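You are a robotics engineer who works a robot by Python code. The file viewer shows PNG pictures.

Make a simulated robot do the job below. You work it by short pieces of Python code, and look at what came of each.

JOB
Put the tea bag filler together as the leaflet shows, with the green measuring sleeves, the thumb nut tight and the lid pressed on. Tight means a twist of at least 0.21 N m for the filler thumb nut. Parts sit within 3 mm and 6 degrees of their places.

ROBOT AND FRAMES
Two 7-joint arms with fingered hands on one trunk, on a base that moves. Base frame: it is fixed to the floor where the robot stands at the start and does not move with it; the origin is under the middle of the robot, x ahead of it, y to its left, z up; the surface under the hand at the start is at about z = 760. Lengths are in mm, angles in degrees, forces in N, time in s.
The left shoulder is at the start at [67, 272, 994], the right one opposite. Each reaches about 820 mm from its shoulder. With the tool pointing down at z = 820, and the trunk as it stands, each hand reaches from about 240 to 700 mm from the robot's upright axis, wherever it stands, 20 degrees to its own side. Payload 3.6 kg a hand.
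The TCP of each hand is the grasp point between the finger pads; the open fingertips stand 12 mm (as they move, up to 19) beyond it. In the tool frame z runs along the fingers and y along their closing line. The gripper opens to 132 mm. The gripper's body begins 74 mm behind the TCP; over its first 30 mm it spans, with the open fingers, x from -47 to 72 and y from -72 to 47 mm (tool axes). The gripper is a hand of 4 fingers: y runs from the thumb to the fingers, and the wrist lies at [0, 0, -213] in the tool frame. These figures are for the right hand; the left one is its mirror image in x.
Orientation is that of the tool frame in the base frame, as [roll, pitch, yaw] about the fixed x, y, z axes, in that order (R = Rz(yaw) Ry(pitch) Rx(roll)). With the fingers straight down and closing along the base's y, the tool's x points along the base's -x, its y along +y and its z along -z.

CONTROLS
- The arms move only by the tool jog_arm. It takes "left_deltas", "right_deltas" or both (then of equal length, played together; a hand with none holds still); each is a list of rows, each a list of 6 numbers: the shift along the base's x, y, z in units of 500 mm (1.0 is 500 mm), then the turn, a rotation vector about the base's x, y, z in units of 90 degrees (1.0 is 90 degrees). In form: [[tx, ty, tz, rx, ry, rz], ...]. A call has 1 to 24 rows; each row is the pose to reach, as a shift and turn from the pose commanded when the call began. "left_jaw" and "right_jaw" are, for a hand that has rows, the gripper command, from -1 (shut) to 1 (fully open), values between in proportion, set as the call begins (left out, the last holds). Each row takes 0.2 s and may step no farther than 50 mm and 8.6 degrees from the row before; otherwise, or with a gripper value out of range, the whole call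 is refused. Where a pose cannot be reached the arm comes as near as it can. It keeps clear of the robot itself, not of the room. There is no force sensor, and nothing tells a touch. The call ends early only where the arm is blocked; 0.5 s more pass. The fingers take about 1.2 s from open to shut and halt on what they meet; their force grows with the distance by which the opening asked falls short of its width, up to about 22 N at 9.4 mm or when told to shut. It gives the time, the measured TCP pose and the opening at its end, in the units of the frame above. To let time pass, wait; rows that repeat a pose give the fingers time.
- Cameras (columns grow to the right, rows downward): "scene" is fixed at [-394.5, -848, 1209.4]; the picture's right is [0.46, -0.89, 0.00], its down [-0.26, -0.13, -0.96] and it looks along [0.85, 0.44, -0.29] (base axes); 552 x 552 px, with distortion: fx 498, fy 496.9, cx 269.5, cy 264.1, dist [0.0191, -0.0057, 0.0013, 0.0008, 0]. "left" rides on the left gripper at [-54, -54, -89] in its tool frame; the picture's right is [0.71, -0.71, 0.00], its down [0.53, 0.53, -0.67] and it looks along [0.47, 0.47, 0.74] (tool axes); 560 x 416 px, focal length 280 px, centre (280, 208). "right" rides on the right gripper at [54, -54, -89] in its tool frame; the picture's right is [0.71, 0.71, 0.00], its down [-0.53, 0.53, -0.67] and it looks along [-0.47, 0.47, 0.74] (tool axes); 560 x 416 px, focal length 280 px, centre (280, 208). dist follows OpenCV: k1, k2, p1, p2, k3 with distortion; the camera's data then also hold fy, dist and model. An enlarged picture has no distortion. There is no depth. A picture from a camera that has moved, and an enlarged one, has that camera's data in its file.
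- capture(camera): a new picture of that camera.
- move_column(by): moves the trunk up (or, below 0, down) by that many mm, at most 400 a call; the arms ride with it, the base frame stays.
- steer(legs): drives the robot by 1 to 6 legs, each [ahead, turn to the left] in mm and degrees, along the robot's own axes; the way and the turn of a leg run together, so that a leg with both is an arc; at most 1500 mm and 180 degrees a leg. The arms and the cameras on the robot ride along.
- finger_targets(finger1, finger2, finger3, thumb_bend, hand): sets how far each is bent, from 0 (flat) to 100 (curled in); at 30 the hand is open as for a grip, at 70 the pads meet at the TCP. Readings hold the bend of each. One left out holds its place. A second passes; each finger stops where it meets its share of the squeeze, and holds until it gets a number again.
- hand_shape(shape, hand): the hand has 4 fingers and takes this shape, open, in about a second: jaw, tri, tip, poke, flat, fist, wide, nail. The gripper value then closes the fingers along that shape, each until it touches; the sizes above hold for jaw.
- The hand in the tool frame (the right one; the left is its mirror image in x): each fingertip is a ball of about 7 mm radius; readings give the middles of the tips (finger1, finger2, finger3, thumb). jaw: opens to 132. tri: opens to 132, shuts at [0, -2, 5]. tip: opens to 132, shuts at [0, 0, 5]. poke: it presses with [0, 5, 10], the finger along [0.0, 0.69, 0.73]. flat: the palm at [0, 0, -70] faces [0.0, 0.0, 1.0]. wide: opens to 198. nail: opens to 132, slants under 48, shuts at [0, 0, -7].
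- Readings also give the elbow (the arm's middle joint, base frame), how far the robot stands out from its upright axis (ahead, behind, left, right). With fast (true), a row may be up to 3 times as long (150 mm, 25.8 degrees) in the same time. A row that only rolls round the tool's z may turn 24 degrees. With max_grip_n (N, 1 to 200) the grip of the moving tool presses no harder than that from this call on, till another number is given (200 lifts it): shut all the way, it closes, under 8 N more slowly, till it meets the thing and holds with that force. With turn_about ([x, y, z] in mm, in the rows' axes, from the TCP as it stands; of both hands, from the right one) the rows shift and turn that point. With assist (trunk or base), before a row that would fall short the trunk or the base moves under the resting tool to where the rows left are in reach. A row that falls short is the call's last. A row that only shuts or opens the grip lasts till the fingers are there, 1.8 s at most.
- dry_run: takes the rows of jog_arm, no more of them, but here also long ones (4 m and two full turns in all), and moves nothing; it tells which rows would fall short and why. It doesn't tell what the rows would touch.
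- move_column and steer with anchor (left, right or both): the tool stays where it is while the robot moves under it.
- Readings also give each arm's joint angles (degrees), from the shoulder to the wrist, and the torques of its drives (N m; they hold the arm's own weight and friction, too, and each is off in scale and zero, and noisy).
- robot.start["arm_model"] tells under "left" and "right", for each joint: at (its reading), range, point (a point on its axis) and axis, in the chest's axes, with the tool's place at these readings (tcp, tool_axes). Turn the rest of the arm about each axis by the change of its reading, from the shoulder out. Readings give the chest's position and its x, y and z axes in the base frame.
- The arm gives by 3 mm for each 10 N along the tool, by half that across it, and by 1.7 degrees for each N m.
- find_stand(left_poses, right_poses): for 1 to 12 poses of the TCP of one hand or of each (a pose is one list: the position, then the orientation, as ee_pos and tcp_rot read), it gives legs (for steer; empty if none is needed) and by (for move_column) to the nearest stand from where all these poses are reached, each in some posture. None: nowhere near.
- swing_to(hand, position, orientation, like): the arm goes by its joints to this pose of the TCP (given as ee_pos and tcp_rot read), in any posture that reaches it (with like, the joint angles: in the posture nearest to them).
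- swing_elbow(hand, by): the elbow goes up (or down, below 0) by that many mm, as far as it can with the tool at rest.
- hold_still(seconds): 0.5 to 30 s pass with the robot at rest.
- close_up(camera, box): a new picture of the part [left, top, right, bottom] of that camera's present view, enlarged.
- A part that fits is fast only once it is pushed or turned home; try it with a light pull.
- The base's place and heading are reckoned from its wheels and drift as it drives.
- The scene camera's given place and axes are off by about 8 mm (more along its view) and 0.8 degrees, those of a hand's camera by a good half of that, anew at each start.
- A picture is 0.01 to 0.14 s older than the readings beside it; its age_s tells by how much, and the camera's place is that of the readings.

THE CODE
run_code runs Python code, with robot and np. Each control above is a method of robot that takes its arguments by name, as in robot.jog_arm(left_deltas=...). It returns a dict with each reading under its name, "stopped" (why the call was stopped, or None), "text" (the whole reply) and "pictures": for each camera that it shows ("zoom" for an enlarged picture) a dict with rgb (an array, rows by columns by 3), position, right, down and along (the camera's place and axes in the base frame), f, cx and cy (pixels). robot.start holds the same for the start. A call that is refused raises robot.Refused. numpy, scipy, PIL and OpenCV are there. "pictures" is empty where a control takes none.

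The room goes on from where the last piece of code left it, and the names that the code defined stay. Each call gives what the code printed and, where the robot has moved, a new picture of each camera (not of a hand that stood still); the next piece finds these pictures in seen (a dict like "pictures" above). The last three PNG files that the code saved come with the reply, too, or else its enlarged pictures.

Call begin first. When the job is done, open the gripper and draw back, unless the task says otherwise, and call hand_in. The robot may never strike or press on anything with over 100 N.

Request:
begin()

```text
The code runs in /workdir/runs/start0.
t: 0.0
left_ee_pos: [416.0, -65.7, 1125.9]
left_tcp_rot: [179.7, 0.0, -179.9]
left_width: 132.1
left_shape: jaw
left_bend: [30.0, 30.0, 30.0, 30.0]
left_fingertips: [[-72.9, 0.4, 4.8], [0.7, 73.4, 5.1], [73.2, -0.4, 4.8], [-0.1, -72.9, 4.7]]
left_joint angles: [148.1, 15.1, -82.0, 38.6, -47.9, 114.1, -26.0]
left_joint torques: [10.67, 7.26, 2.06, -2.83, -0.02, 0.02, -0.03]
left_elbow: [260.7, 154.0, 1208.1]
right_ee_pos: [340.3, -355.1, 1071.7]
right_tcp_rot: [-179.8, 0.1, -179.9]
right_width: 131.9
right_shape: jaw
right_bend: [30.0, 30.0, 30.0, 30.0]
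right_fingertips: [[72.1, -0.7, 4.6], [0.0, 71.8, 4.9], [-72.1, -0.5, 4.6], [0.6, -73.3, 5.5]]
right_joint angles: [143.8, 95.3, -87.8, 109.3, -48.3, 116.2, 141.6]
right_joint torques: [5.92, -4.87, 3.45, -2.5, -0.05, 0.06, 0.1]
right_elbow: [143.2, -535.0, 1142.6]
trunk travel left (down, up): [-240.0, 436.0]
robot x, y, heading: [-1.2, 3.1, 0.0]
stands out: [497.0, 259.0, 345.0, 609.0]
chest position: [49.6, -0.8, 962.3]
chest axes: [[0.9859, 0.0003, -0.1671], [-0.0001, 1.0, 0.0011], [0.1671, -0.001, 0.9859]]
at 0 s; pictures: scene, right, left
```

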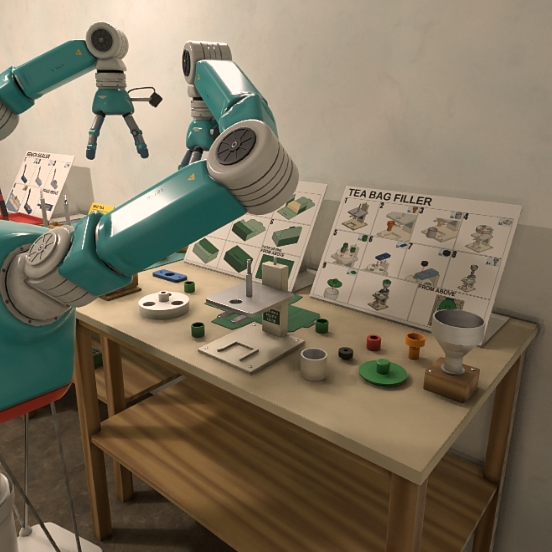

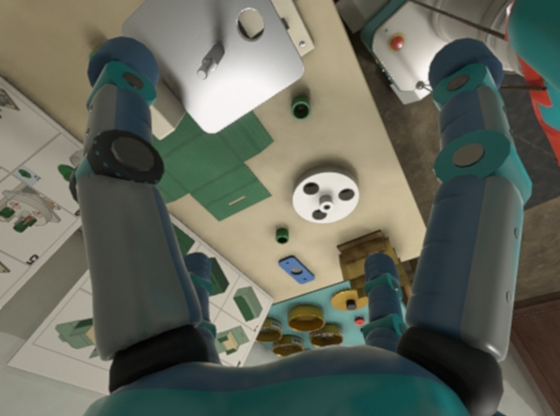

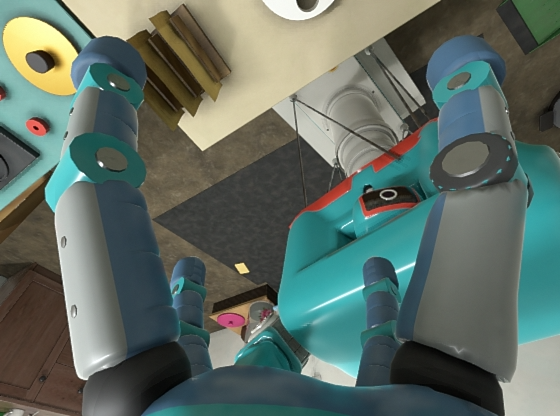

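```python
from PIL import Image
import json
def sv(p,name,s=1):
    im=Image.fromarray(p['rgb'].astype('uint8'))
    if s!=1: im=im.resize((int(im.width*s),int(im.height*s)),Image.LANCZOS)
    im.save(name)
r=robot.close_up(camera='scene',box=[305,175,525,345])
print(r['text']); print(r['pictures'].keys()); z=r['pictures']['zoom']; print(z['rgb'].shape, {k:v for k,v in z.items() if k!='rgb'})
sv(z,'a.png',2)
print(robot.start.keys()); print(robot.start['arm_model'])
```

```text
2.53 times; it has an f, cx and cy of its own
dict_keys(['zoom'])
(552, 552, 3) {'position': array([-394.5, -848. , 1209.4]), 'right': array([ 0.4565, -0.8897,  0.    ]), 'down': array([-0.2617, -0.1343, -0.9558]), 'along': array([ 0.8504,  0.4363, -0.2942]), 'f': 1257.8, 'cx': -89.6, 'cy': 286.5, 'age_s': 0.05}
dict_keys(['stopped', 'text', 't', 'left_ee_pos', 'left_tcp_rot', 'left_width', 'left_shape', 'left_bend', 'left_fingertips', 'left_joint angles', 'left_joint torques', 'left_elbow', 'right_ee_pos', 'right_tcp_rot', 'right_width', 'right_shape', 'right_bend', 'right_fingertips', 'right_joint angles', 'right_joint torques', 'right_elbow', 'trunk travel left (down, up)', 'robot x, y, heading', 'stands out', 'chest position', 'chest axes', 'pictures', 'arm_model'])
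{'left': {'at': [148.11, 15.12, -82.0, 38.63, -47.89, 114.12, -25.95], 'range': [[-66.0, 170.0], [-23.0, 147.0], [-147.0, 147.0], [2.0, 144.0], [-164.0, 164.0], [-115.0, 115.0], [-172.0, 172.0]], 'point': [[0.6, 215.6, -2.2], [10.5, 272.7, 33.5], [58.3, 246.1, 109.4], [166.2, 156.0, 279.1], [207.8, 97.0, 343.4], [269.9, -63.7, 436.5], [280.1, -63.6, 382.5]], 'axis': [[0.0058, -0.9557, -0.2945], [-0.8592, -0.1555, 0.4875], [-0.5115, 0.2845, -0.8108], [0.8491, 0.0223, -0.5278], [-0.3171, 0.8206, -0.4755], [0.8828, 0.4386, 0.1682], [-0.1867, -0.0009, 0.9824]], 'slides': [False, False, False, False, False, False, False], 'tcp': [309.6, -63.5, 227.4], 'tool_axes': [[-0.9824, -0.0011, -0.1867], [-0.0013, 1.0, 0.0007], [0.1867, 0.0009, -0.9824]]}, 'right': {'at': [143.78, 95.35, -87.83, 109.31, -48.28, 116.24, 141.59], 'range': [[-66.0, 170.0], [-23.0, 147.0], [-147.0, 147.0], [2.0, 144.0], [-164.0, 164.0], [-115.0, 115.0], [-172.0, 172.0]], 'point': [[0.5, -213.6, -1.7], [11.6, -270.8, 33.3], [22.1, -353.7, 75.4], [62.1, -534.4, 195.0], [113.3, -489.6, 263.8], [204.5, -351.6, 368.6], [214.8, -351.9, 314.6]], 'axis': [[-0.0062, -0.955, 0.2965], [0.8181, -0.1753, -0.5477], [0.112, -0.8856, 0.4507], [-0.8389, 0.1589, 0.5206], [0.4657, 0.7047, 0.5353], [-0.7686, 0.6219, -0.15], [0.1875, -0.0052, -0.9823]], 'slides': [False, False, False, False, False, False, False], 'tcp': [244.4, -352.7, 159.5], 'tool_axes': [[-0.9823, 0.0008, -0.1875], [0.0017, 1.0, -0.005], [0.1875, -0.0052, -0.9823]]}}
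at 0 s; pictures: a.png
```

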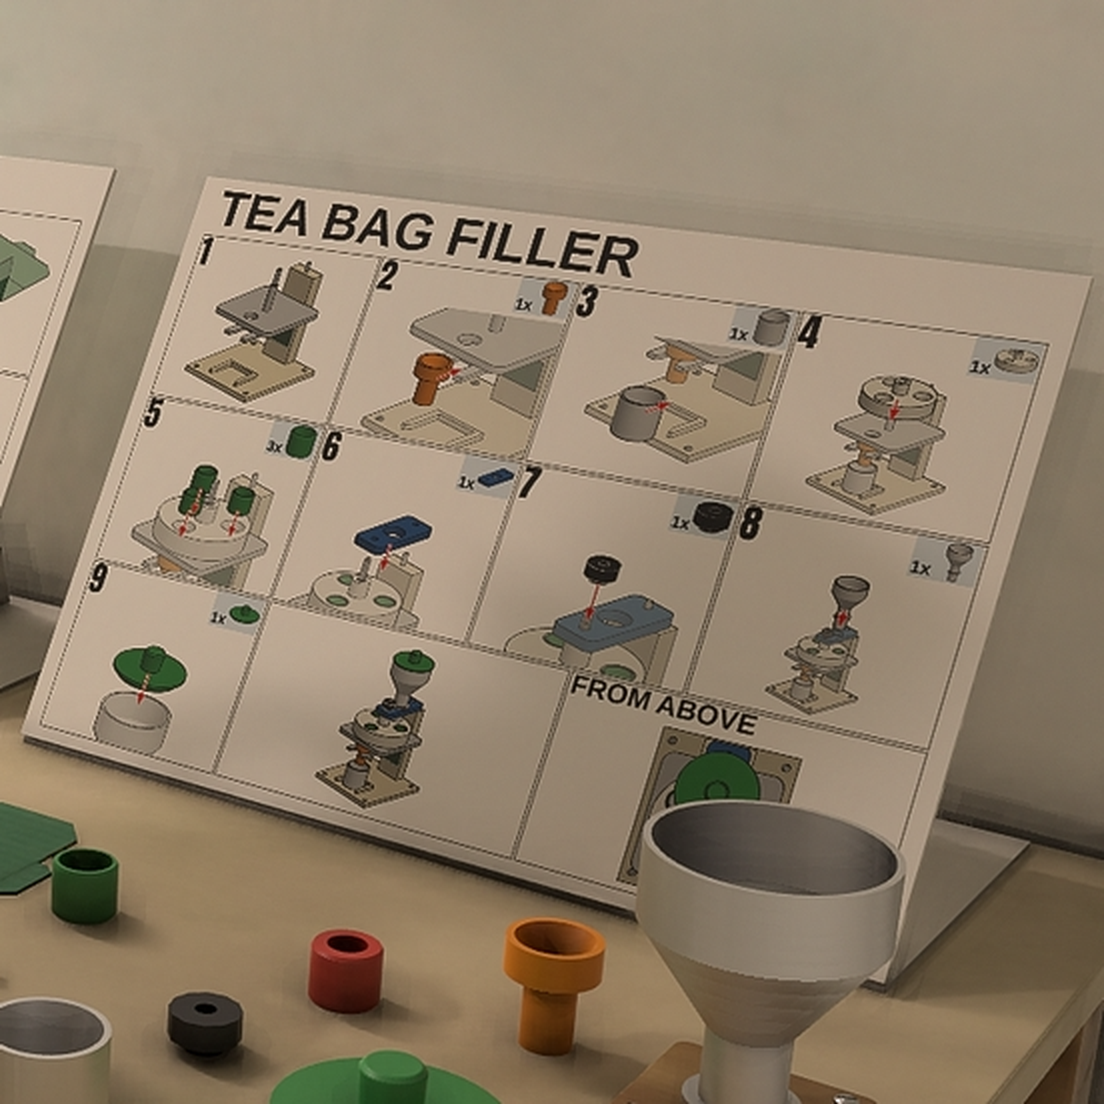

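```python
def cu(cam,box,name,s=2):
    r=robot.close_up(camera=cam,box=box); z=r['pictures']['zoom']; sv(z,name,s); return z
z=cu('scene',[332,195,424,287],'a.png')
z=cu('scene',[405,200,497,292],'b.png')
z=cu('scene',[315,240,407,332],'c.png')
```

```text
at 0 s; pictures: a.png, b.png, c.png
```

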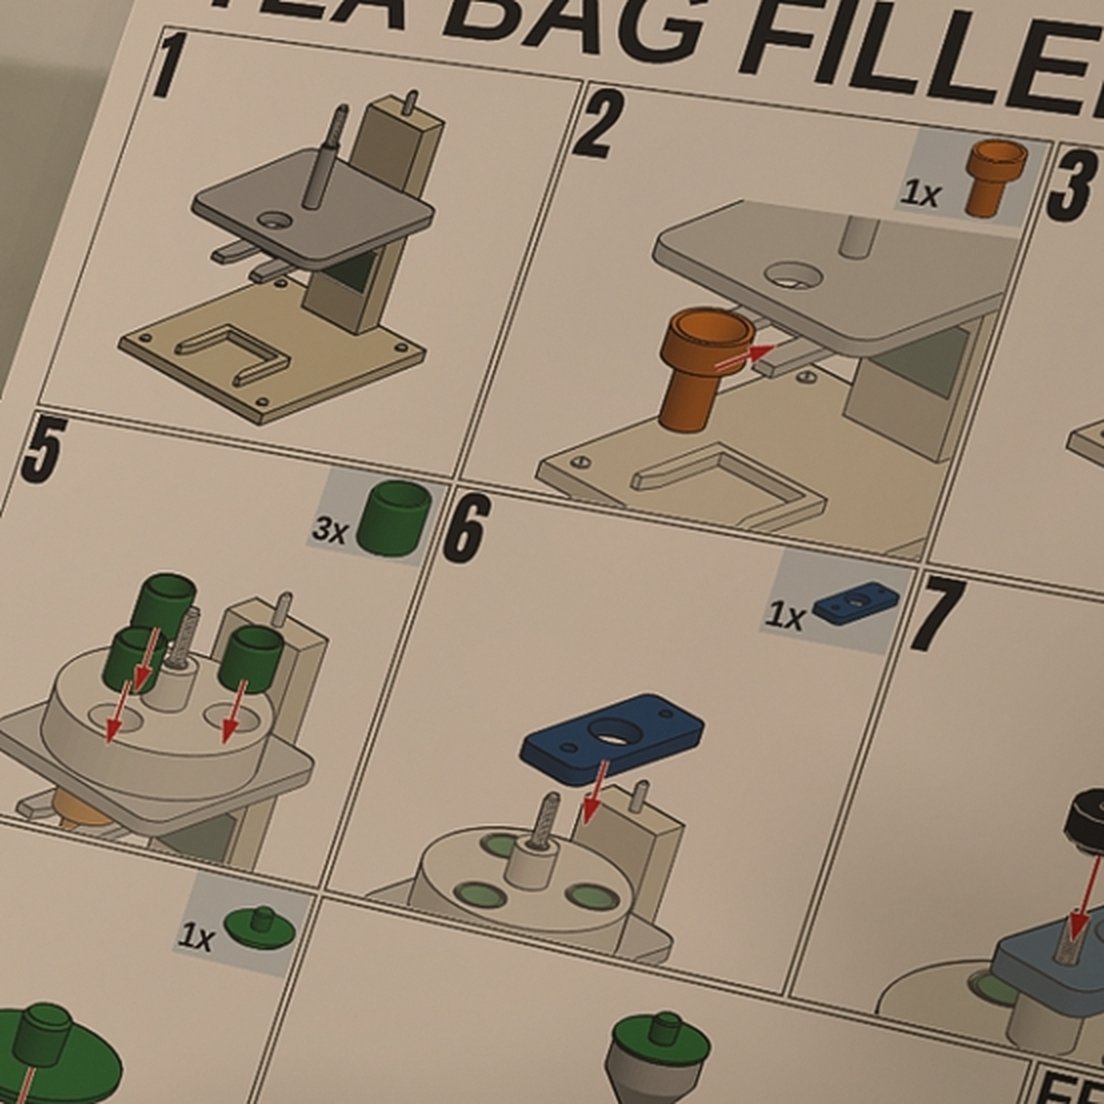

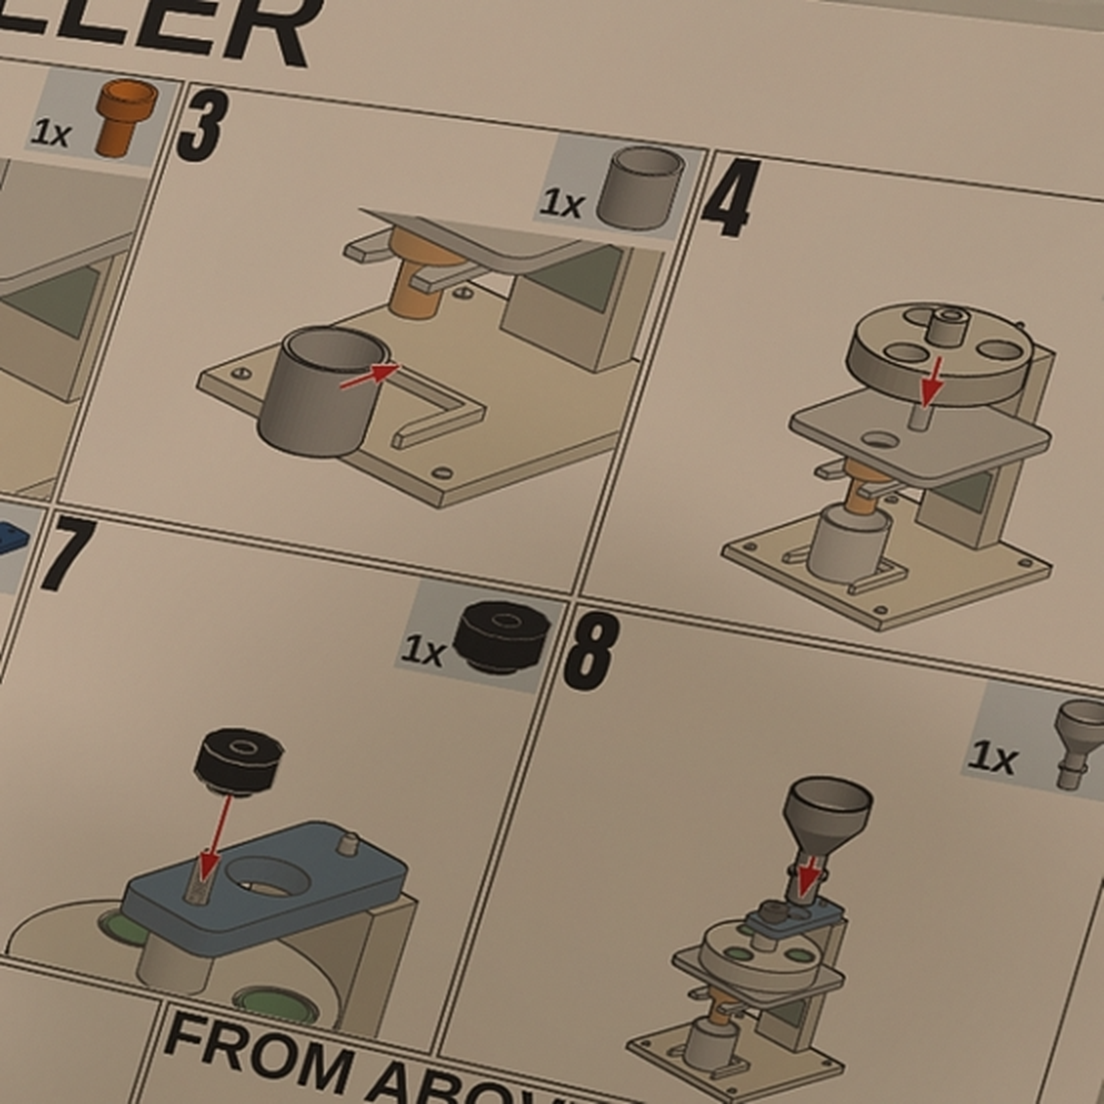

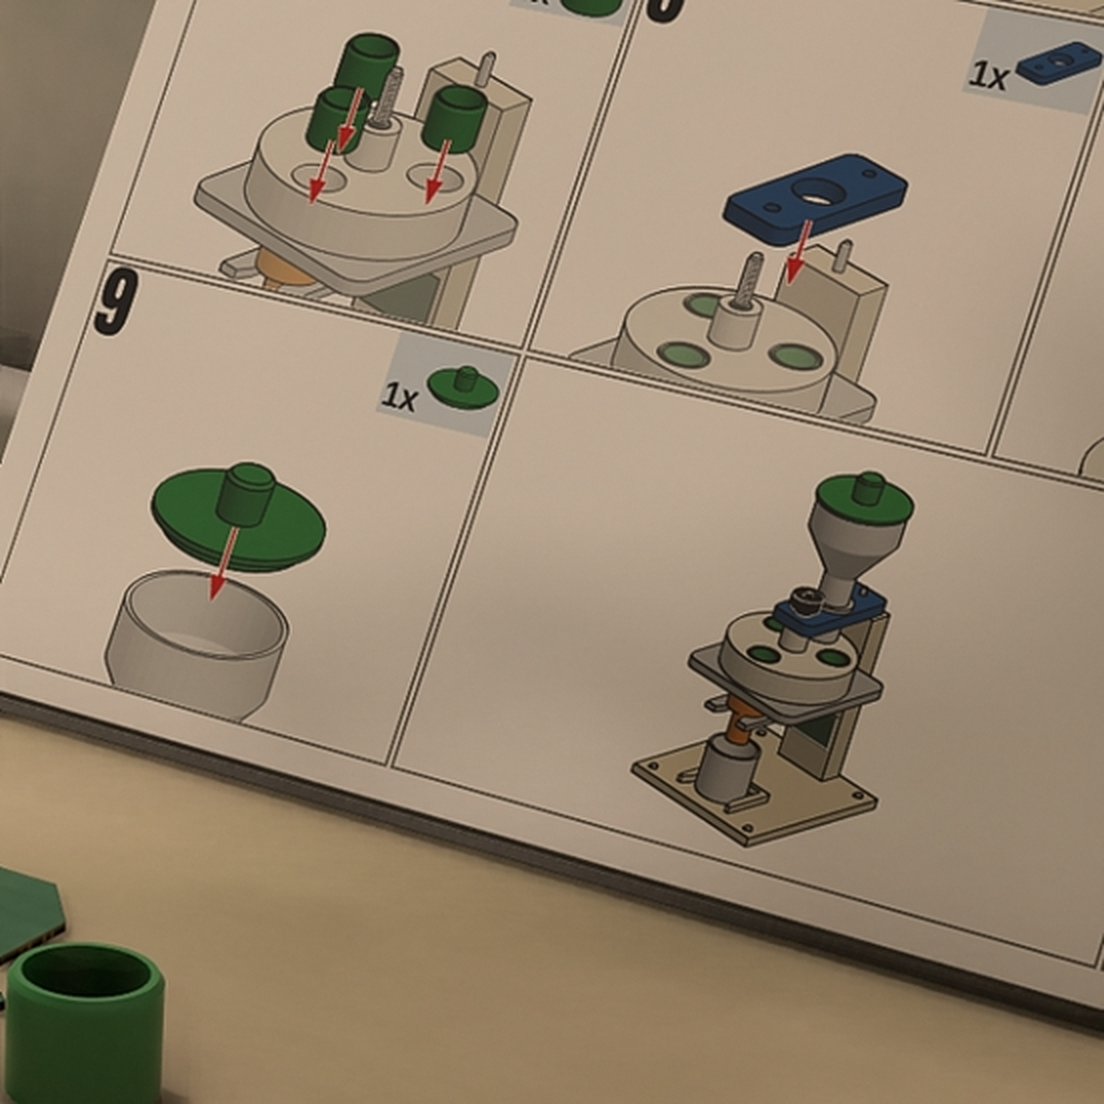

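```python
z=cu('scene',[185,245,335,395],'a.png')
z=cu('scene',[290,280,500,420],'b.png')
z=cu('scene',[90,230,230,350],'c.png')
```

```text
at 0 s; pictures: a.png, b.png, c.png
```

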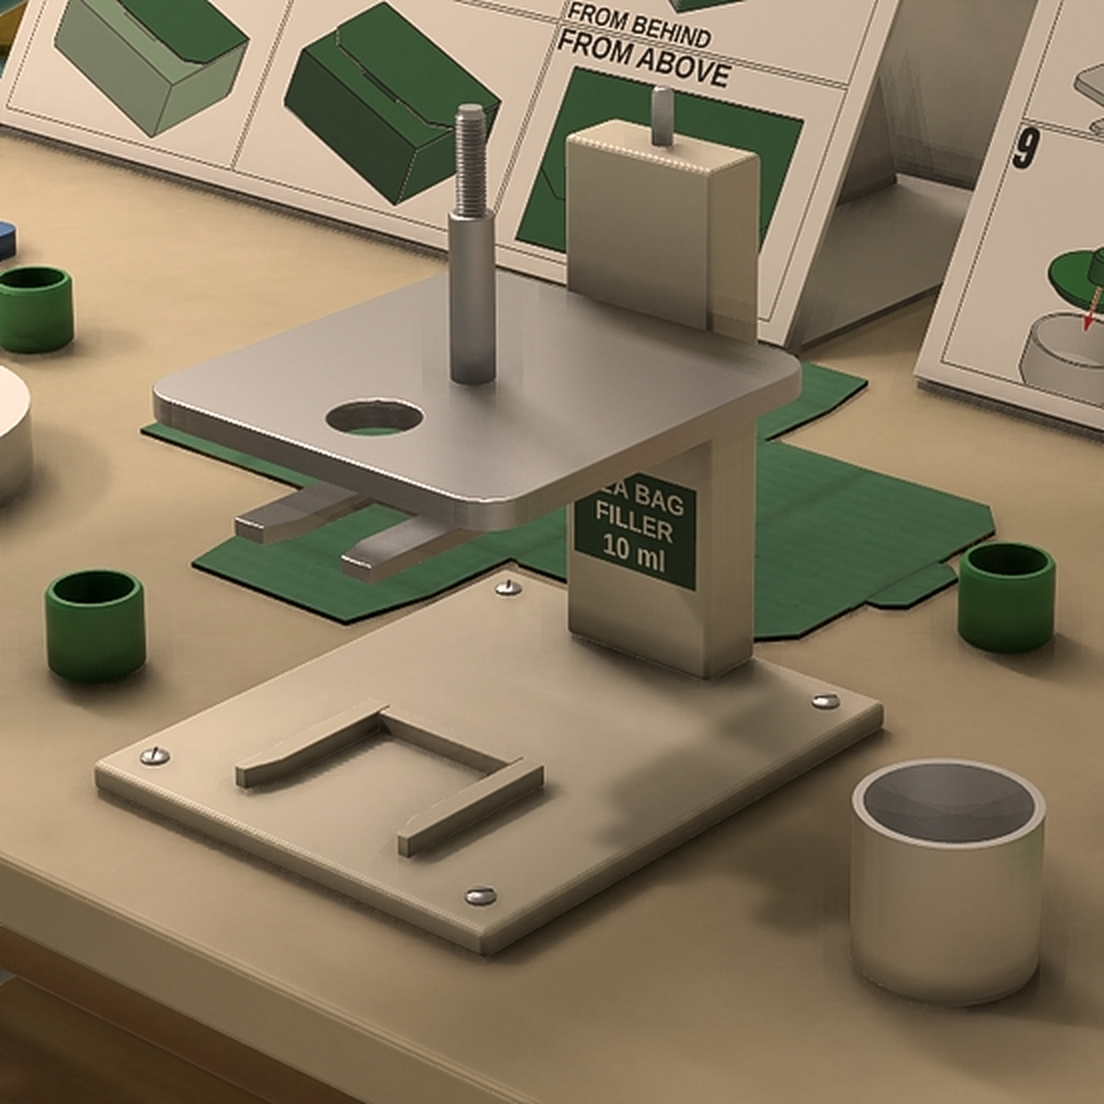

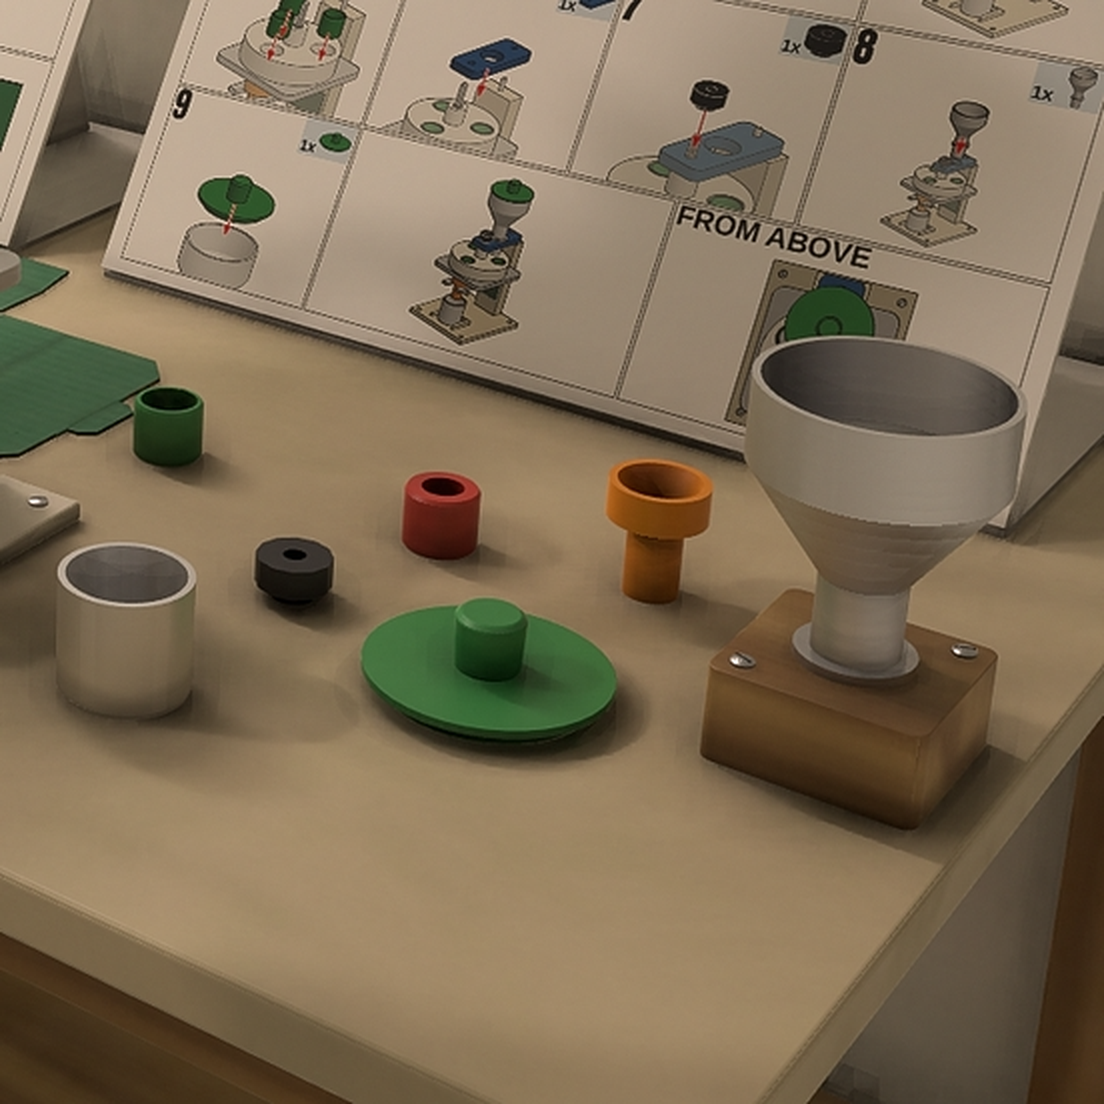

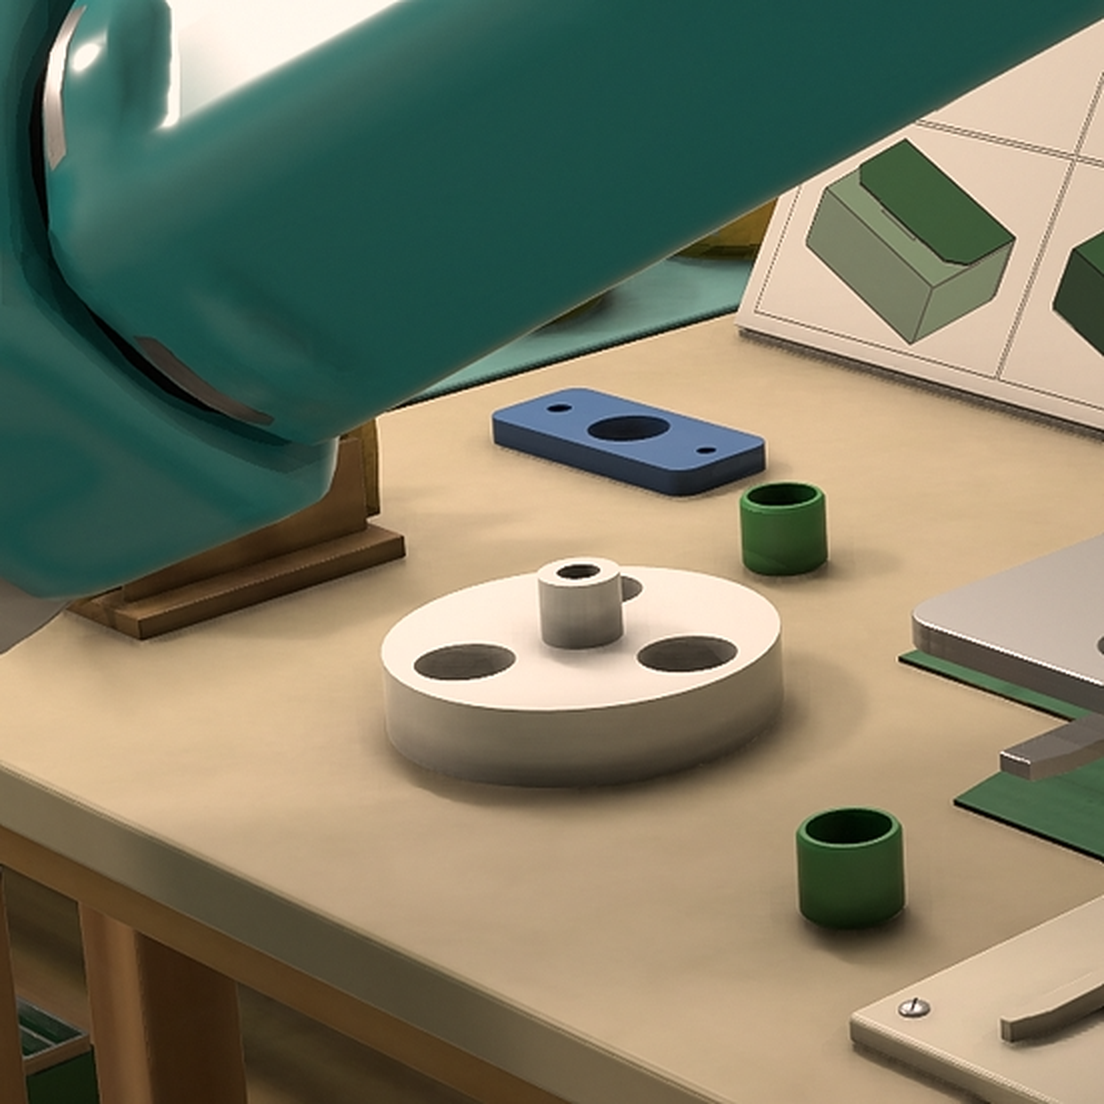

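```python
import cv2
from scipy.spatial.transform import Rotation as Rot
np.set_printoptions(precision=2,suppress=True,linewidth=150)
def ray(p,u,v):
    d=np.array(p['right'])*(u-p['cx'])/p['f']+np.array(p['down'])*(v-p['cy'])/p.get('fy',p['f'])+np.array(p['along'])
    return np.array(p['position'],float),d/np.linalg.norm(d)
def onz(p,u,v,z):
    o,d=ray(p,u,v); return o+d*(z-o[2])/d[2]
def proj(p,X):
    X=np.atleast_2d(X)-np.array(p['position'])
    z=X@np.array(p['along'])
    return np.c_[p['cx']+p['f']*(X@np.array(p['right']))/z,p['cy']+p.get('fy',p['f'])*(X@np.array(p['down']))/z]
S=robot.start['pictures']['scene']
print({k:v for k,v in S.items() if k!='rgb'})
print({k:v for k,v in robot.start['pictures']['right'].items() if k!='rgb'})
for n,(u,v,z) in dict(cup=(313.5,374,760),nut=(345.5,357,760),red=(374,348,760),spout=(414,357,760),lid=(383,373,770),block=(451,390,760),g1=(322,330,760),g2=(198,334,760),g3=(189.5,290,760),disc=(164,310,760),blue=(169.5,275,770),b_fl=(198,352,760),b_fr=(250.5,374,760),b_br=(305,344,760),tabFR=(420,474,760),tabFL=(77,312,760),tabBR=(540,325,760)).items():
    print(n,onz(S,u,v,z))
```

```text
{'position': array([-394.5, -848. , 1209.4]), 'right': array([ 0.46, -0.89,  0.  ]), 'down': array([-0.26, -0.13, -0.96]), 'along': array([ 0.85,  0.44, -0.29]), 'f': 498.0, 'cx': 269.5, 'cy': 264.1, 'fy': 496.9, 'dist': array([ 0.02, -0.01,  0.  ,  0.  ,  0.  ]), 'model': 'radial', 'age_s': 0.05}
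{'position': array([ 286.8, -407.8, 1161.5]), 'right': array([-0.71,  0.71, -0.  ]), 'down': array([0.53, 0.53, 0.67]), 'along': array([ 0.47,  0.47, -0.75]), 'f': 279.5, 'cx': 280.0, 'cy': 208.0, 'age_s': 0.038}
cup [ 345.78 -556.47  760.  ]
nut [ 433.36 -586.27  760.  ]
red [ 495.26 -624.15  760.  ]
spout [ 493.03 -702.57  760.  ]
lid [ 388.11 -669.95  770.  ]
block [ 401.85 -782.64  760.  ]
g1 [ 527.68 -501.37  760.  ]
g2 [ 389.75 -276.47  760.  ]
g3 [ 602.78 -100.49  760.  ]
disc [ 462.63 -128.5   760.  ]
blue [655.31   5.25 770.  ]
b_fl [ 321.94 -323.9   760.  ]
b_fr [ 294.45 -456.42  760.  ]
b_br [ 449.2  -495.53  760.  ]
tabFR [ 170.71 -776.73  760.  ]
tabFL [360.11  44.51 760.  ]
tabBR [ 770.44 -917.29  760.  ]
at 0 s; pictures: none, as the robot has not moved
```

```python
def RPY(a): return Rot.from_euler('xyz',a,degrees=True).as_matrix()
def toRPY(R): return Rot.from_matrix(R).as_euler('xyz',degrees=True)
def Rz(a): return Rot.from_euler('z',a,degrees=True).as_matrix()
def Ry(a): return Rot.from_euler('y',a,degrees=True).as_matrix()
def Rx(a): return Rot.from_euler('x',a,degrees=True).as_matrix()
DOWN=np.diag([-1.,1,-1])
last=dict(robot.start)
def upd(r):
    global last
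    for k,v in r.items():
        if k not in('pictures',): last[k]=v
    return r
def pose(h='right'): return np.array(last[h+'_ee_pos'],float),RPY(last[h+'_tcp_rot'])
cmd={h:pose(h) for h in('left','right')}
def sync(h='right'): cmd[h]=pose(h)
def st(h='right'):
    print(h,'t',last['t'],'pos',last[h+'_ee_pos'],'rot',last[h+'_tcp_rot'],'w',last[h+'_width'],'q',last[h+'_joint angles'],'stop',last.get('stopped'))
def mkrows(p0,R0,way,step,astep):
    rows=[];p,R=p0,R0
    for (p1,R1) in way:
        p1=np.array(p1,float)
        rv=Rot.from_matrix(R1@R.T).as_rotvec()
        n=max(1,int(np.ceil(np.linalg.norm(p1-p)/step-1e-6)),int(np.ceil(np.degrees(np.linalg.norm(rv))/astep-1e-6)))
        for i in range(1,n+1):
            rows.append((p+(p1-p)*i/n,Rot.from_rotvec(rv*i/n).as_matrix()@R))
        p,R=p1,R1
    return rows
def rel(p0,R0,rows): return [list(map(float,np.r_[(p-p0)/500,Rot.from_matrix(R@R0.T).as_rotvec()/(np.pi/2)])) for p,R in rows]
def jawv(w): return float(np.clip(w/66-1,-1,1))
def path(way,h='right',step=30,astep=7,jaw=None,quiet=False,**kw):
    p0,R0=cmd[h]; rows=mkrows(p0,R0,way,step,astep)
    r=None
    while rows:
        ch,rows=rows[:20],rows[20:]
        p0,R0=cmd[h]
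        a={h+'_deltas':rel(p0,R0,ch)}
        if jaw is not None: a[h+'_jaw']=jaw
        r=upd(robot.jog_arm(**a,**kw)); cmd[h]=ch[-1]
        if r['stopped'] or 'short' in r['text']:
            print('!!',r['stopped'],r['text'][:600]); sync(h); break
    if not quiet: st(h)
    return r
def go(p=None,R=None,h='right',**kw):
    return path([(cmd[h][0] if p is None else p,cmd[h][1] if R is None else R)],h,**kw)
def dry(way,h='right',step=200,astep=40):
    p0,R0=cmd[h]; rows=mkrows(p0,R0,way,step,astep)
    r=robot.dry_run(**{h+'_deltas':rel(p0,R0,rows[:24])}); print(r['text']); return r
z=cu('scene',[60,10,250,200],'a.png')
z=cu('right',[100,0,360,260],'b.png')
print(z['rgb'].shape,{k:v for k,v in z.items() if k!='rgb'})
r=dry([(np.array([300,-480,1050]),DOWN)])
```

```text
(416, 560, 3) {'position': array([ 286.8, -407.8, 1161.5]), 'right': array([-0.71,  0.71, -0.  ]), 'down': array([0.53, 0.53, 0.67]), 'along': array([ 0.47,  0.47, -0.75]), 'f': 447.2, 'cx': 360.0, 'cy': 332.8, 'age_s': 0.038}
right hand would fall short: row 1 (row 1: joint 1, 6 at its end (1 is at the shoulder); short by 73.0 mm and 0.0 degrees; another posture of the arm reaches the last pose; with assist the robot looks for a place from which the rows are in reach)
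right fingertips at the last pose, as now bent (base frame): [[226.0, -479.0, 1045.0], [298.0, -407.0, 1045.0], [370.0, -479.0, 1045.0], [298.0, -552.0, 1045.0]]
at 0 s; pictures: scene, a.png, b.png
```

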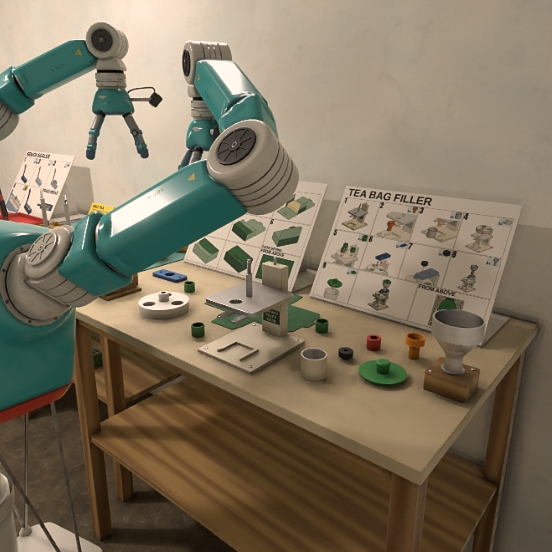

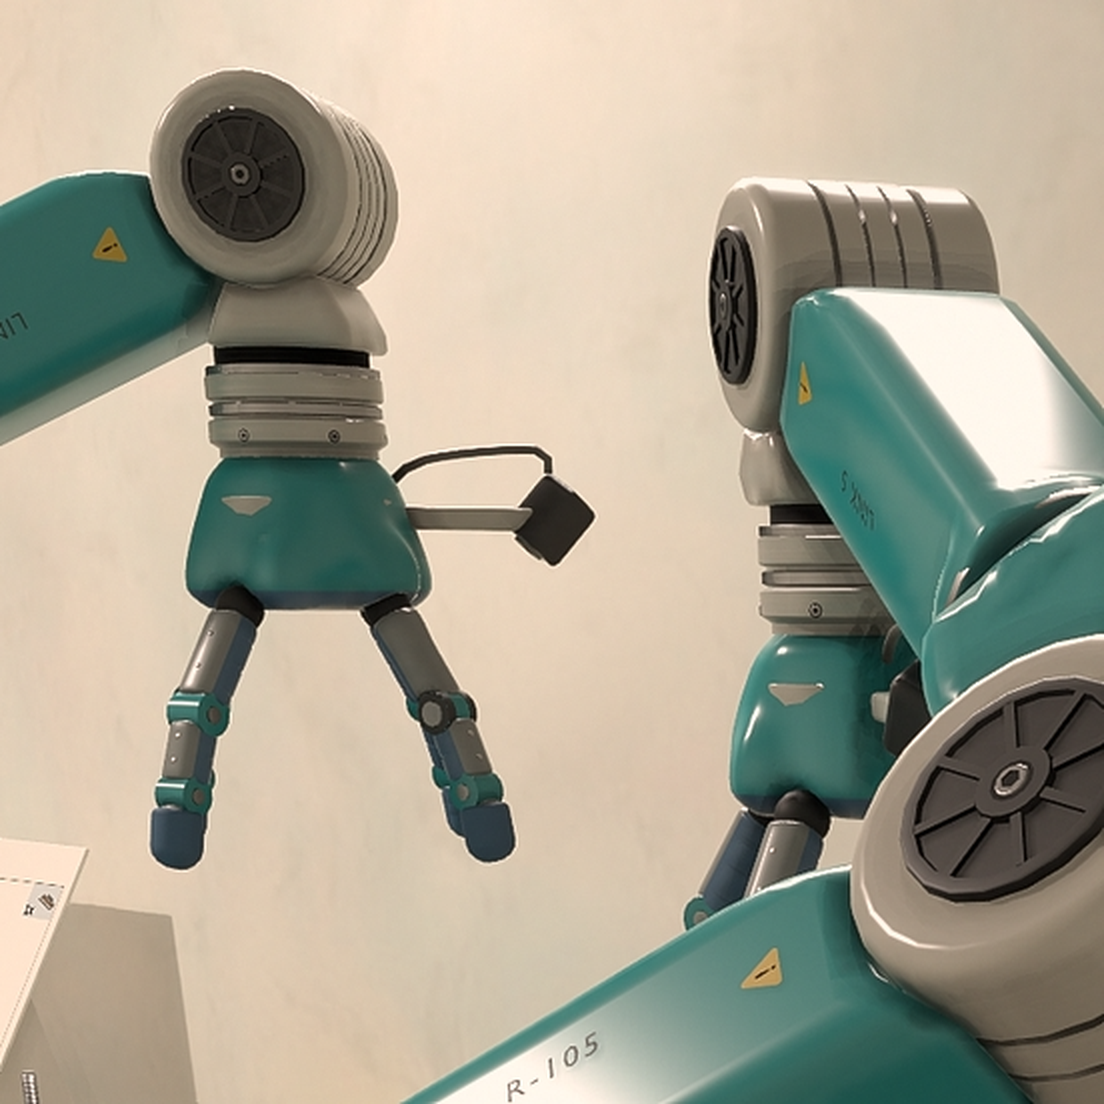

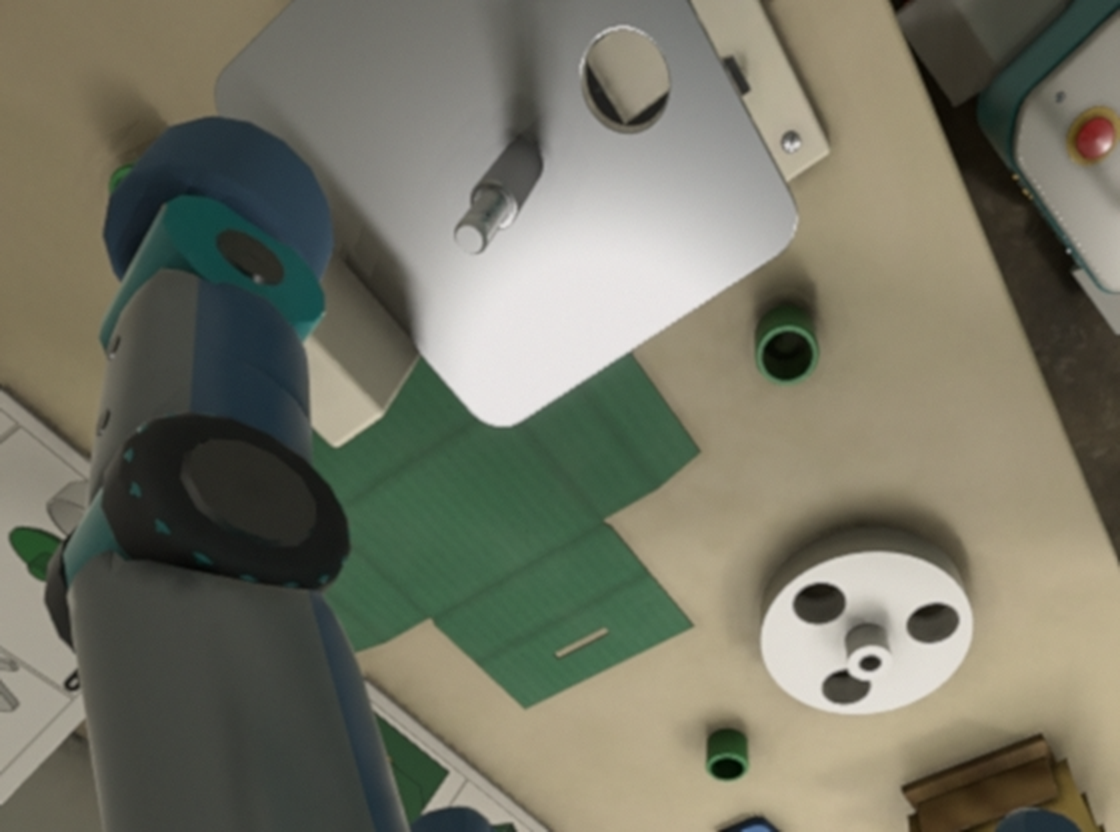

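```python
AM=robot.start['arm_model']
def fk(h,q,chest=None,pts=False):
    m=AM[h]; R=np.eye(3); t=np.zeros(3); P=[]
    for i in range(7):
        a=np.array(m['axis'][i]);a=a/np.linalg.norm(a);c=np.array(m['point'][i])
        P.append(R@c+t)
        Ri=Rot.from_rotvec(a*np.radians(q[i]-m['at'][i])).as_matrix()
        t=t+R@(c-Ri@c); R=R@Ri
    p=R@np.array(m['tcp'])+t; Rt=R@np.array(m['tool_axes']).T
    cp,cR=chest if chest is not None else (np.array(last['chest position']),np.array(last['chest axes']).T)
    if pts: return cp+cR@p,cR@Rt,[cp+cR@x for x in P]
    return cp+cR@p,cR@Rt
print(fk('right',last['right_joint angles'],pts=True))
r=upd(robot.move_column(by=250)); print(r['text']); sync('right'); sync('left')
print(fk('right',last['right_joint angles'],pts=True))
```

```text
(array([ 317.42, -353.25, 1078.56]), array([[-1.  ,  0.  ,  0.02],
       [ 0.  ,  1.  , -0.  ],
       [-0.02, -0.  , -1.  ]]), [array([  49.83, -214.4 ,  960.31]), array([  66.62, -271.63,  992.9 ]), array([  84.07, -354.53, 1032.61]), array([ 143.6 , -535.23, 1143.77]), array([ 205.5 , -490.41, 1203.12]), array([ 312.74, -352.37, 1291.38]), array([ 313.94, -352.61, 1236.42])])
t: 3.6
left_ee_pos: [387.5, -68.0, 1406.8]
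left_tcp_rot: [179.9, 4.2, 180.0]
left_width: 132.1
left_shape: jaw
left_bend: [30.0, 30.0, 30.0, 30.0]
left_fingertips: [[-72.9, 0.4, 4.8], [0.7, 73.4, 5.1], [73.2, -0.4, 4.8], [-0.1, -72.9, 4.7]]
left_joint angles: [151.6, 11.7, -106.1, 32.9, -26.8, 111.1, -35.9]
left_joint torques: [9.42, 8.5, 0.83, -4.15, 0.0, 0.07, -0.04]
left_elbow: [189.9, 139.1, 1483.5]
right_ee_pos: [340.9, -357.1, 1319.5]
right_tcp_rot: [-179.6, 0.4, 179.9]
right_width: 131.9
right_shape: jaw
right_bend: [30.0, 30.0, 30.0, 30.0]
right_fingertips: [[72.1, -0.7, 4.6], [0.0, 71.8, 4.9], [-72.1, -0.5, 4.6], [0.6, -73.3, 5.5]]
right_joint angles: [124.3, 91.0, -77.5, 106.0, -51.5, 115.9, 140.0]
right_joint torques: [7.66, -3.07, 4.19, -2.7, 0.03, 0.1, 0.04]
right_elbow: [127.5, -531.1, 1393.7]
trunk travel left (down, up): [-490.0, 186.0]
robot x, y, heading: [-1.2, 3.1, 0.0]
stands out: [469.0, 260.0, 345.0, 605.0]
chest position: [26.3, -1.7, 1211.8]
chest axes: [[0.9995, 0.0002, -0.0325], [-0.0001, 1.0, 0.0016], [0.0325, -0.0016, 0.9995]]
the left hand was carried 29.0 mm aside
(array([ 317.68, -355.49, 1323.44]), array([[-1.  ,  0.  ,  0.03],
       [ 0.  ,  1.  , -0.01],
       [-0.03, -0.01, -1.  ]]), [array([  26.77, -215.3 , 1209.74]), array([  43.69, -273.99, 1239.56]), array([  65.72, -355.55, 1279.78]), array([ 136.42, -532.16, 1390.98]), array([ 200.87, -489.14, 1448.94]), array([ 312.34, -353.87, 1536.25]), array([ 313.71, -354.3 , 1481.3 ])])
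at 4 s; pictures: scene, right, left
```

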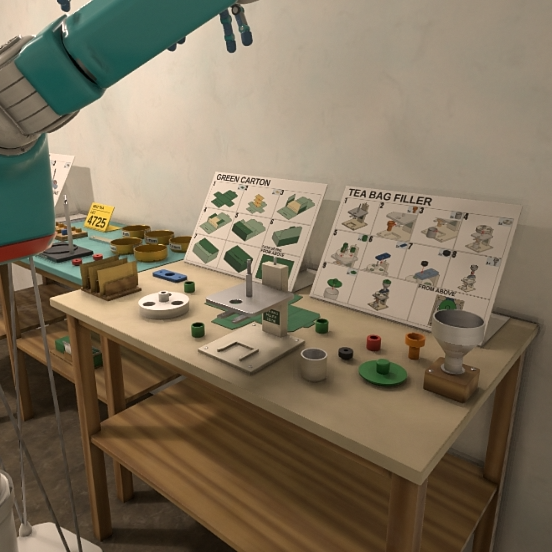

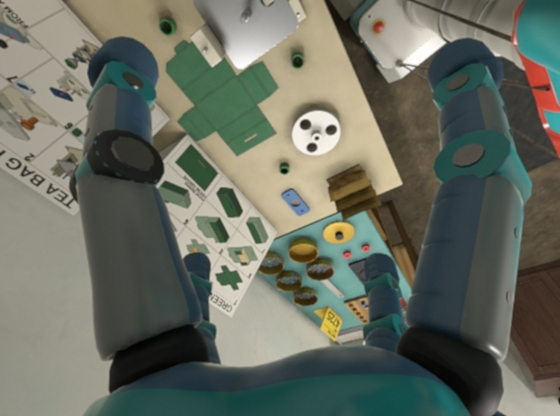

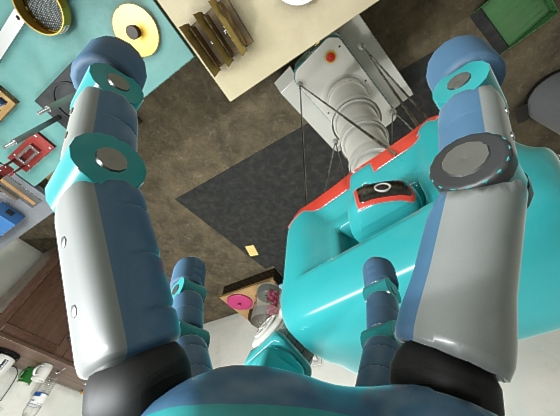

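```python
r=dry([(np.array([380,200,1250]),DOWN),(np.array([330,330,1100]),DOWN)],h='left')
r=dry([(np.array([340,-420,1080]),DOWN)])
```

```text
every row is in reach
left fingertips at the last pose, as now bent (base frame): [[400.0, 334.0, 1096.0], [327.0, 407.0, 1095.0], [254.0, 334.0, 1095.0], [327.0, 261.0, 1096.0]]
every row is in reach
right fingertips at the last pose, as now bent (base frame): [[265.0, -417.0, 1078.0], [337.0, -345.0, 1077.0], [409.0, -417.0, 1077.0], [337.0, -490.0, 1077.0]]
at 4 s; pictures: scene
```

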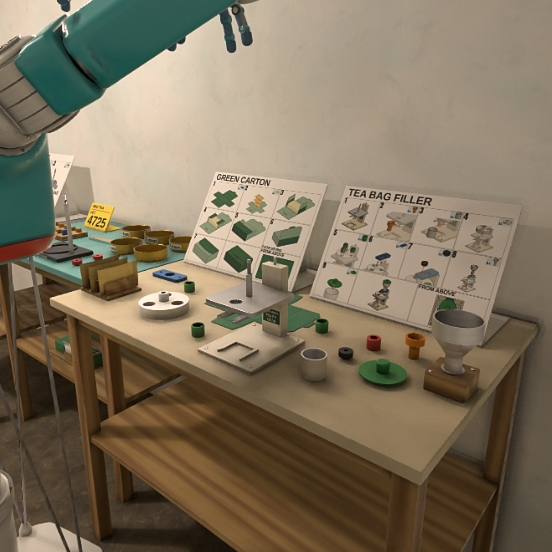

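```python
r=path([(np.array([380,200,1250]),DOWN),(np.array([330,330,1100]),DOWN)],h='left')
r=path([(np.array([300,-480,1080]),DOWN)])
print(r['text'])
```

```text
left t 8.4 pos [327.7, 334.0, 1100.7] rot [-179.5, 0.7, 179.9] w 132.1 q [132.1, 96.8, -122.3, 136.2, -70.2, 75.5, -36.1] stop None
right t 11.4 pos [297.2, -475.9, 1081.3] rot [179.7, -0.6, 179.8] w 131.9 q [93.0, 120.2, -90.8, 128.8, -74.2, 83.4, 115.5] stop None
t: 11.4
left_ee_pos: [327.5, 333.7, 1100.7]
left_tcp_rot: [-179.6, 0.7, 179.9]
left_width: 132.1
left_shape: jaw
left_bend: [30.0, 30.0, 30.0, 30.0]
left_fingertips: [[-72.9, 0.4, 4.8], [0.7, 73.4, 5.1], [73.2, -0.4, 4.8], [-0.1, -72.9, 4.7]]
left_joint angles: [132.0, 96.7, -122.3, 136.1, -70.2, 75.5, -36.1]
left_joint torques: [6.35, -3.63, 3.95, -1.58, 0.05, 0.0, 0.02]
left_elbow: [110.1, 550.1, 1376.1]
right_ee_pos: [297.2, -475.9, 1081.3]
right_tcp_rot: [179.7, -0.6, 179.8]
right_width: 131.9
right_shape: jaw
right_bend: [30.0, 30.0, 30.0, 30.0]
right_fingertips: [[72.1, -0.7, 4.6], [0.0, 71.8, 4.9], [-72.1, -0.5, 4.6], [0.6, -73.3, 5.5]]
right_joint angles: [93.0, 120.2, -90.8, 128.8, -74.2, 83.4, 115.5]
right_joint torques: [4.0, 0.77, 4.8, -1.37, -0.03, 0.05, 0.09]
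right_elbow: [2.4, -573.8, 1323.3]
right joints allow a turn about the tool's z of: [50.0, -280.0]
trunk travel left (down, up): [-490.0, 186.0]
robot x, y, heading: [-1.2, 3.1, 0.0]
stands out: [408.0, 259.0, 623.0, 648.0]
chest position: [26.2, -1.2, 1214.3]
chest axes: [[0.9995, 0.0001, -0.0317], [-0.0001, 1.0, 0.0011], [0.0317, -0.0011, 0.9995]]
at 11 s; pictures: scene, right, left
```

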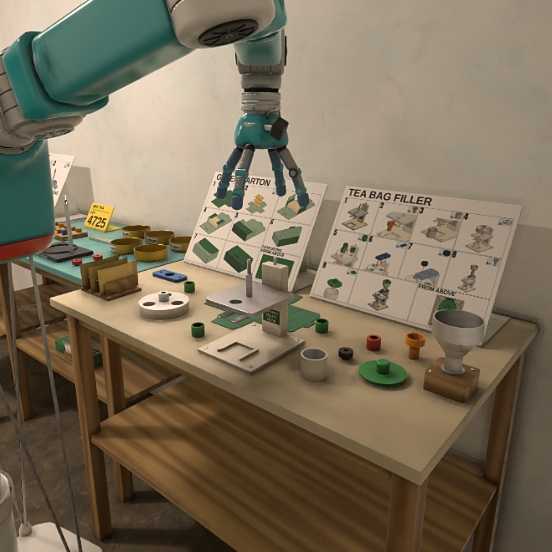

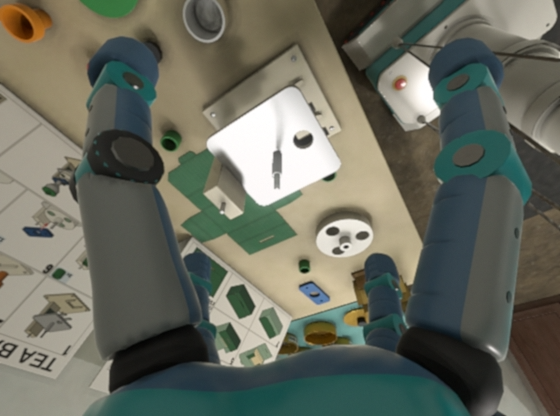

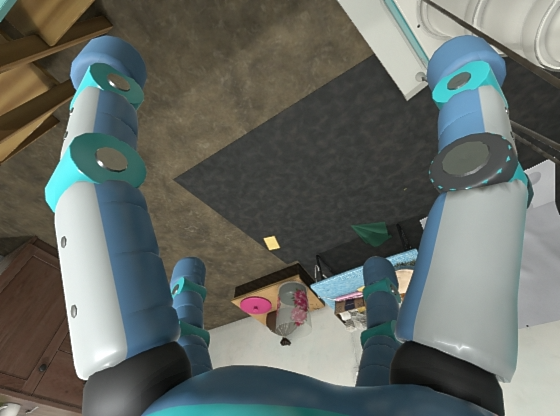

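```python
sync('right');sync('left')
def hold(jaw,h='right',n=2,**kw):
    r=upd(robot.jog_arm(**{h+'_deltas':[[0]*6]*n,h+'_jaw':jaw},**kw)); return r
def tips(h='right'): print(last[h+'_shape'],'w',last[h+'_width'],'bend',last[h+'_bend'],'tips',last[h+'_fingertips'])
ims=[]
def shot(): ims.append(robot.close_up(camera='scene',box=[195,95,335,235])['pictures']['zoom']['rgb'])
hold(jawv(40));tips();shot()
upd(robot.hand_shape(shape='tip',hand='right'));tips()
hold(jawv(40));tips();shot()
upd(robot.hand_shape(shape='nail',hand='right'));tips()
hold(jawv(30));tips();shot()
upd(robot.hand_shape(shape='tri',hand='right'));tips()
hold(jawv(30));tips();shot()
upd(robot.hand_shape(shape='poke',hand='right'));tips();shot()
upd(robot.hand_shape(shape='flat',hand='right'));tips();shot()
def grid(ims,n,name):
    h,w=ims[0].shape[:2]
    while len(ims)%n: ims=ims+[np.zeros_like(ims[0])]
    Image.fromarray(np.vstack([np.hstack(ims[i:i+n]) for i in range(0,len(ims),n)]).astype('uint8')).save(name)
grid(ims,3,'a.png')
```

```text
jaw w 39.7 bend [58.0, 58.0, 58.0, 58.0] tips [[25.5, -0.5, 5.6], [0.4, 26.1, 5.1], [-26.3, -0.1, 5.0], [0.1, -27.0, 5.6]]
tip w 130.6 bend [8.0, 31.0, 8.0, 31.0] tips [[93.1, 0.4, -6.4], [-0.1, 70.8, 5.8], [-91.3, -0.8, -6.7], [0.5, -72.6, 6.3]]
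tip w 39.4 bend [8.0, 58.0, 8.0, 58.0] tips [[93.1, 0.4, -6.4], [-0.4, 25.7, 5.1], [-93.7, 0.6, -6.1], [-0.3, -27.0, 4.8]]
nail w 126.7 bend [5.0, 31.0, 5.0, 32.0] tips [[94.7, 0.4, -9.4], [0.6, 70.5, 6.1], [-95.0, -0.3, -9.5], [0.0, -71.7, 6.0]]
nail w 31.4 bend [7.0, 66.0, 8.0, 54.0] tips [[93.4, -0.9, -7.7], [0.1, 22.0, -6.9], [-93.6, 0.1, -7.2], [0.0, -22.1, -7.3]]
tri w 129.0 bend [29.0, 31.0, 29.0, 32.0] tips [[73.1, -1.1, 4.3], [-0.2, 71.5, 6.7], [-74.6, -0.4, 5.1], [0.1, -72.3, 5.9]]
tri w 30.4 bend [61.0, 61.0, 61.0, 61.0] tips [[21.0, -0.1, 4.8], [0.3, 19.8, 4.5], [-21.0, 0.2, 5.0], [-0.2, -21.8, 4.3]]
poke w 0.0 bend [77.0, 76.0, 77.0, 92.0] tips [[18.3, 0.8, -26.0], [0.1, 17.4, -24.8], [-18.0, -0.3, -26.8], [0.1, 2.1, 4.8]]
flat w 126.1 bend [59.0, 56.0, 59.0, 76.0] tips [[17.5, 0.3, 12.0], [0.2, 24.4, 14.6], [-17.8, 0.5, 12.0], [0.4, 19.5, -4.4]]
at 26 s; pictures: scene, right, a.png
```

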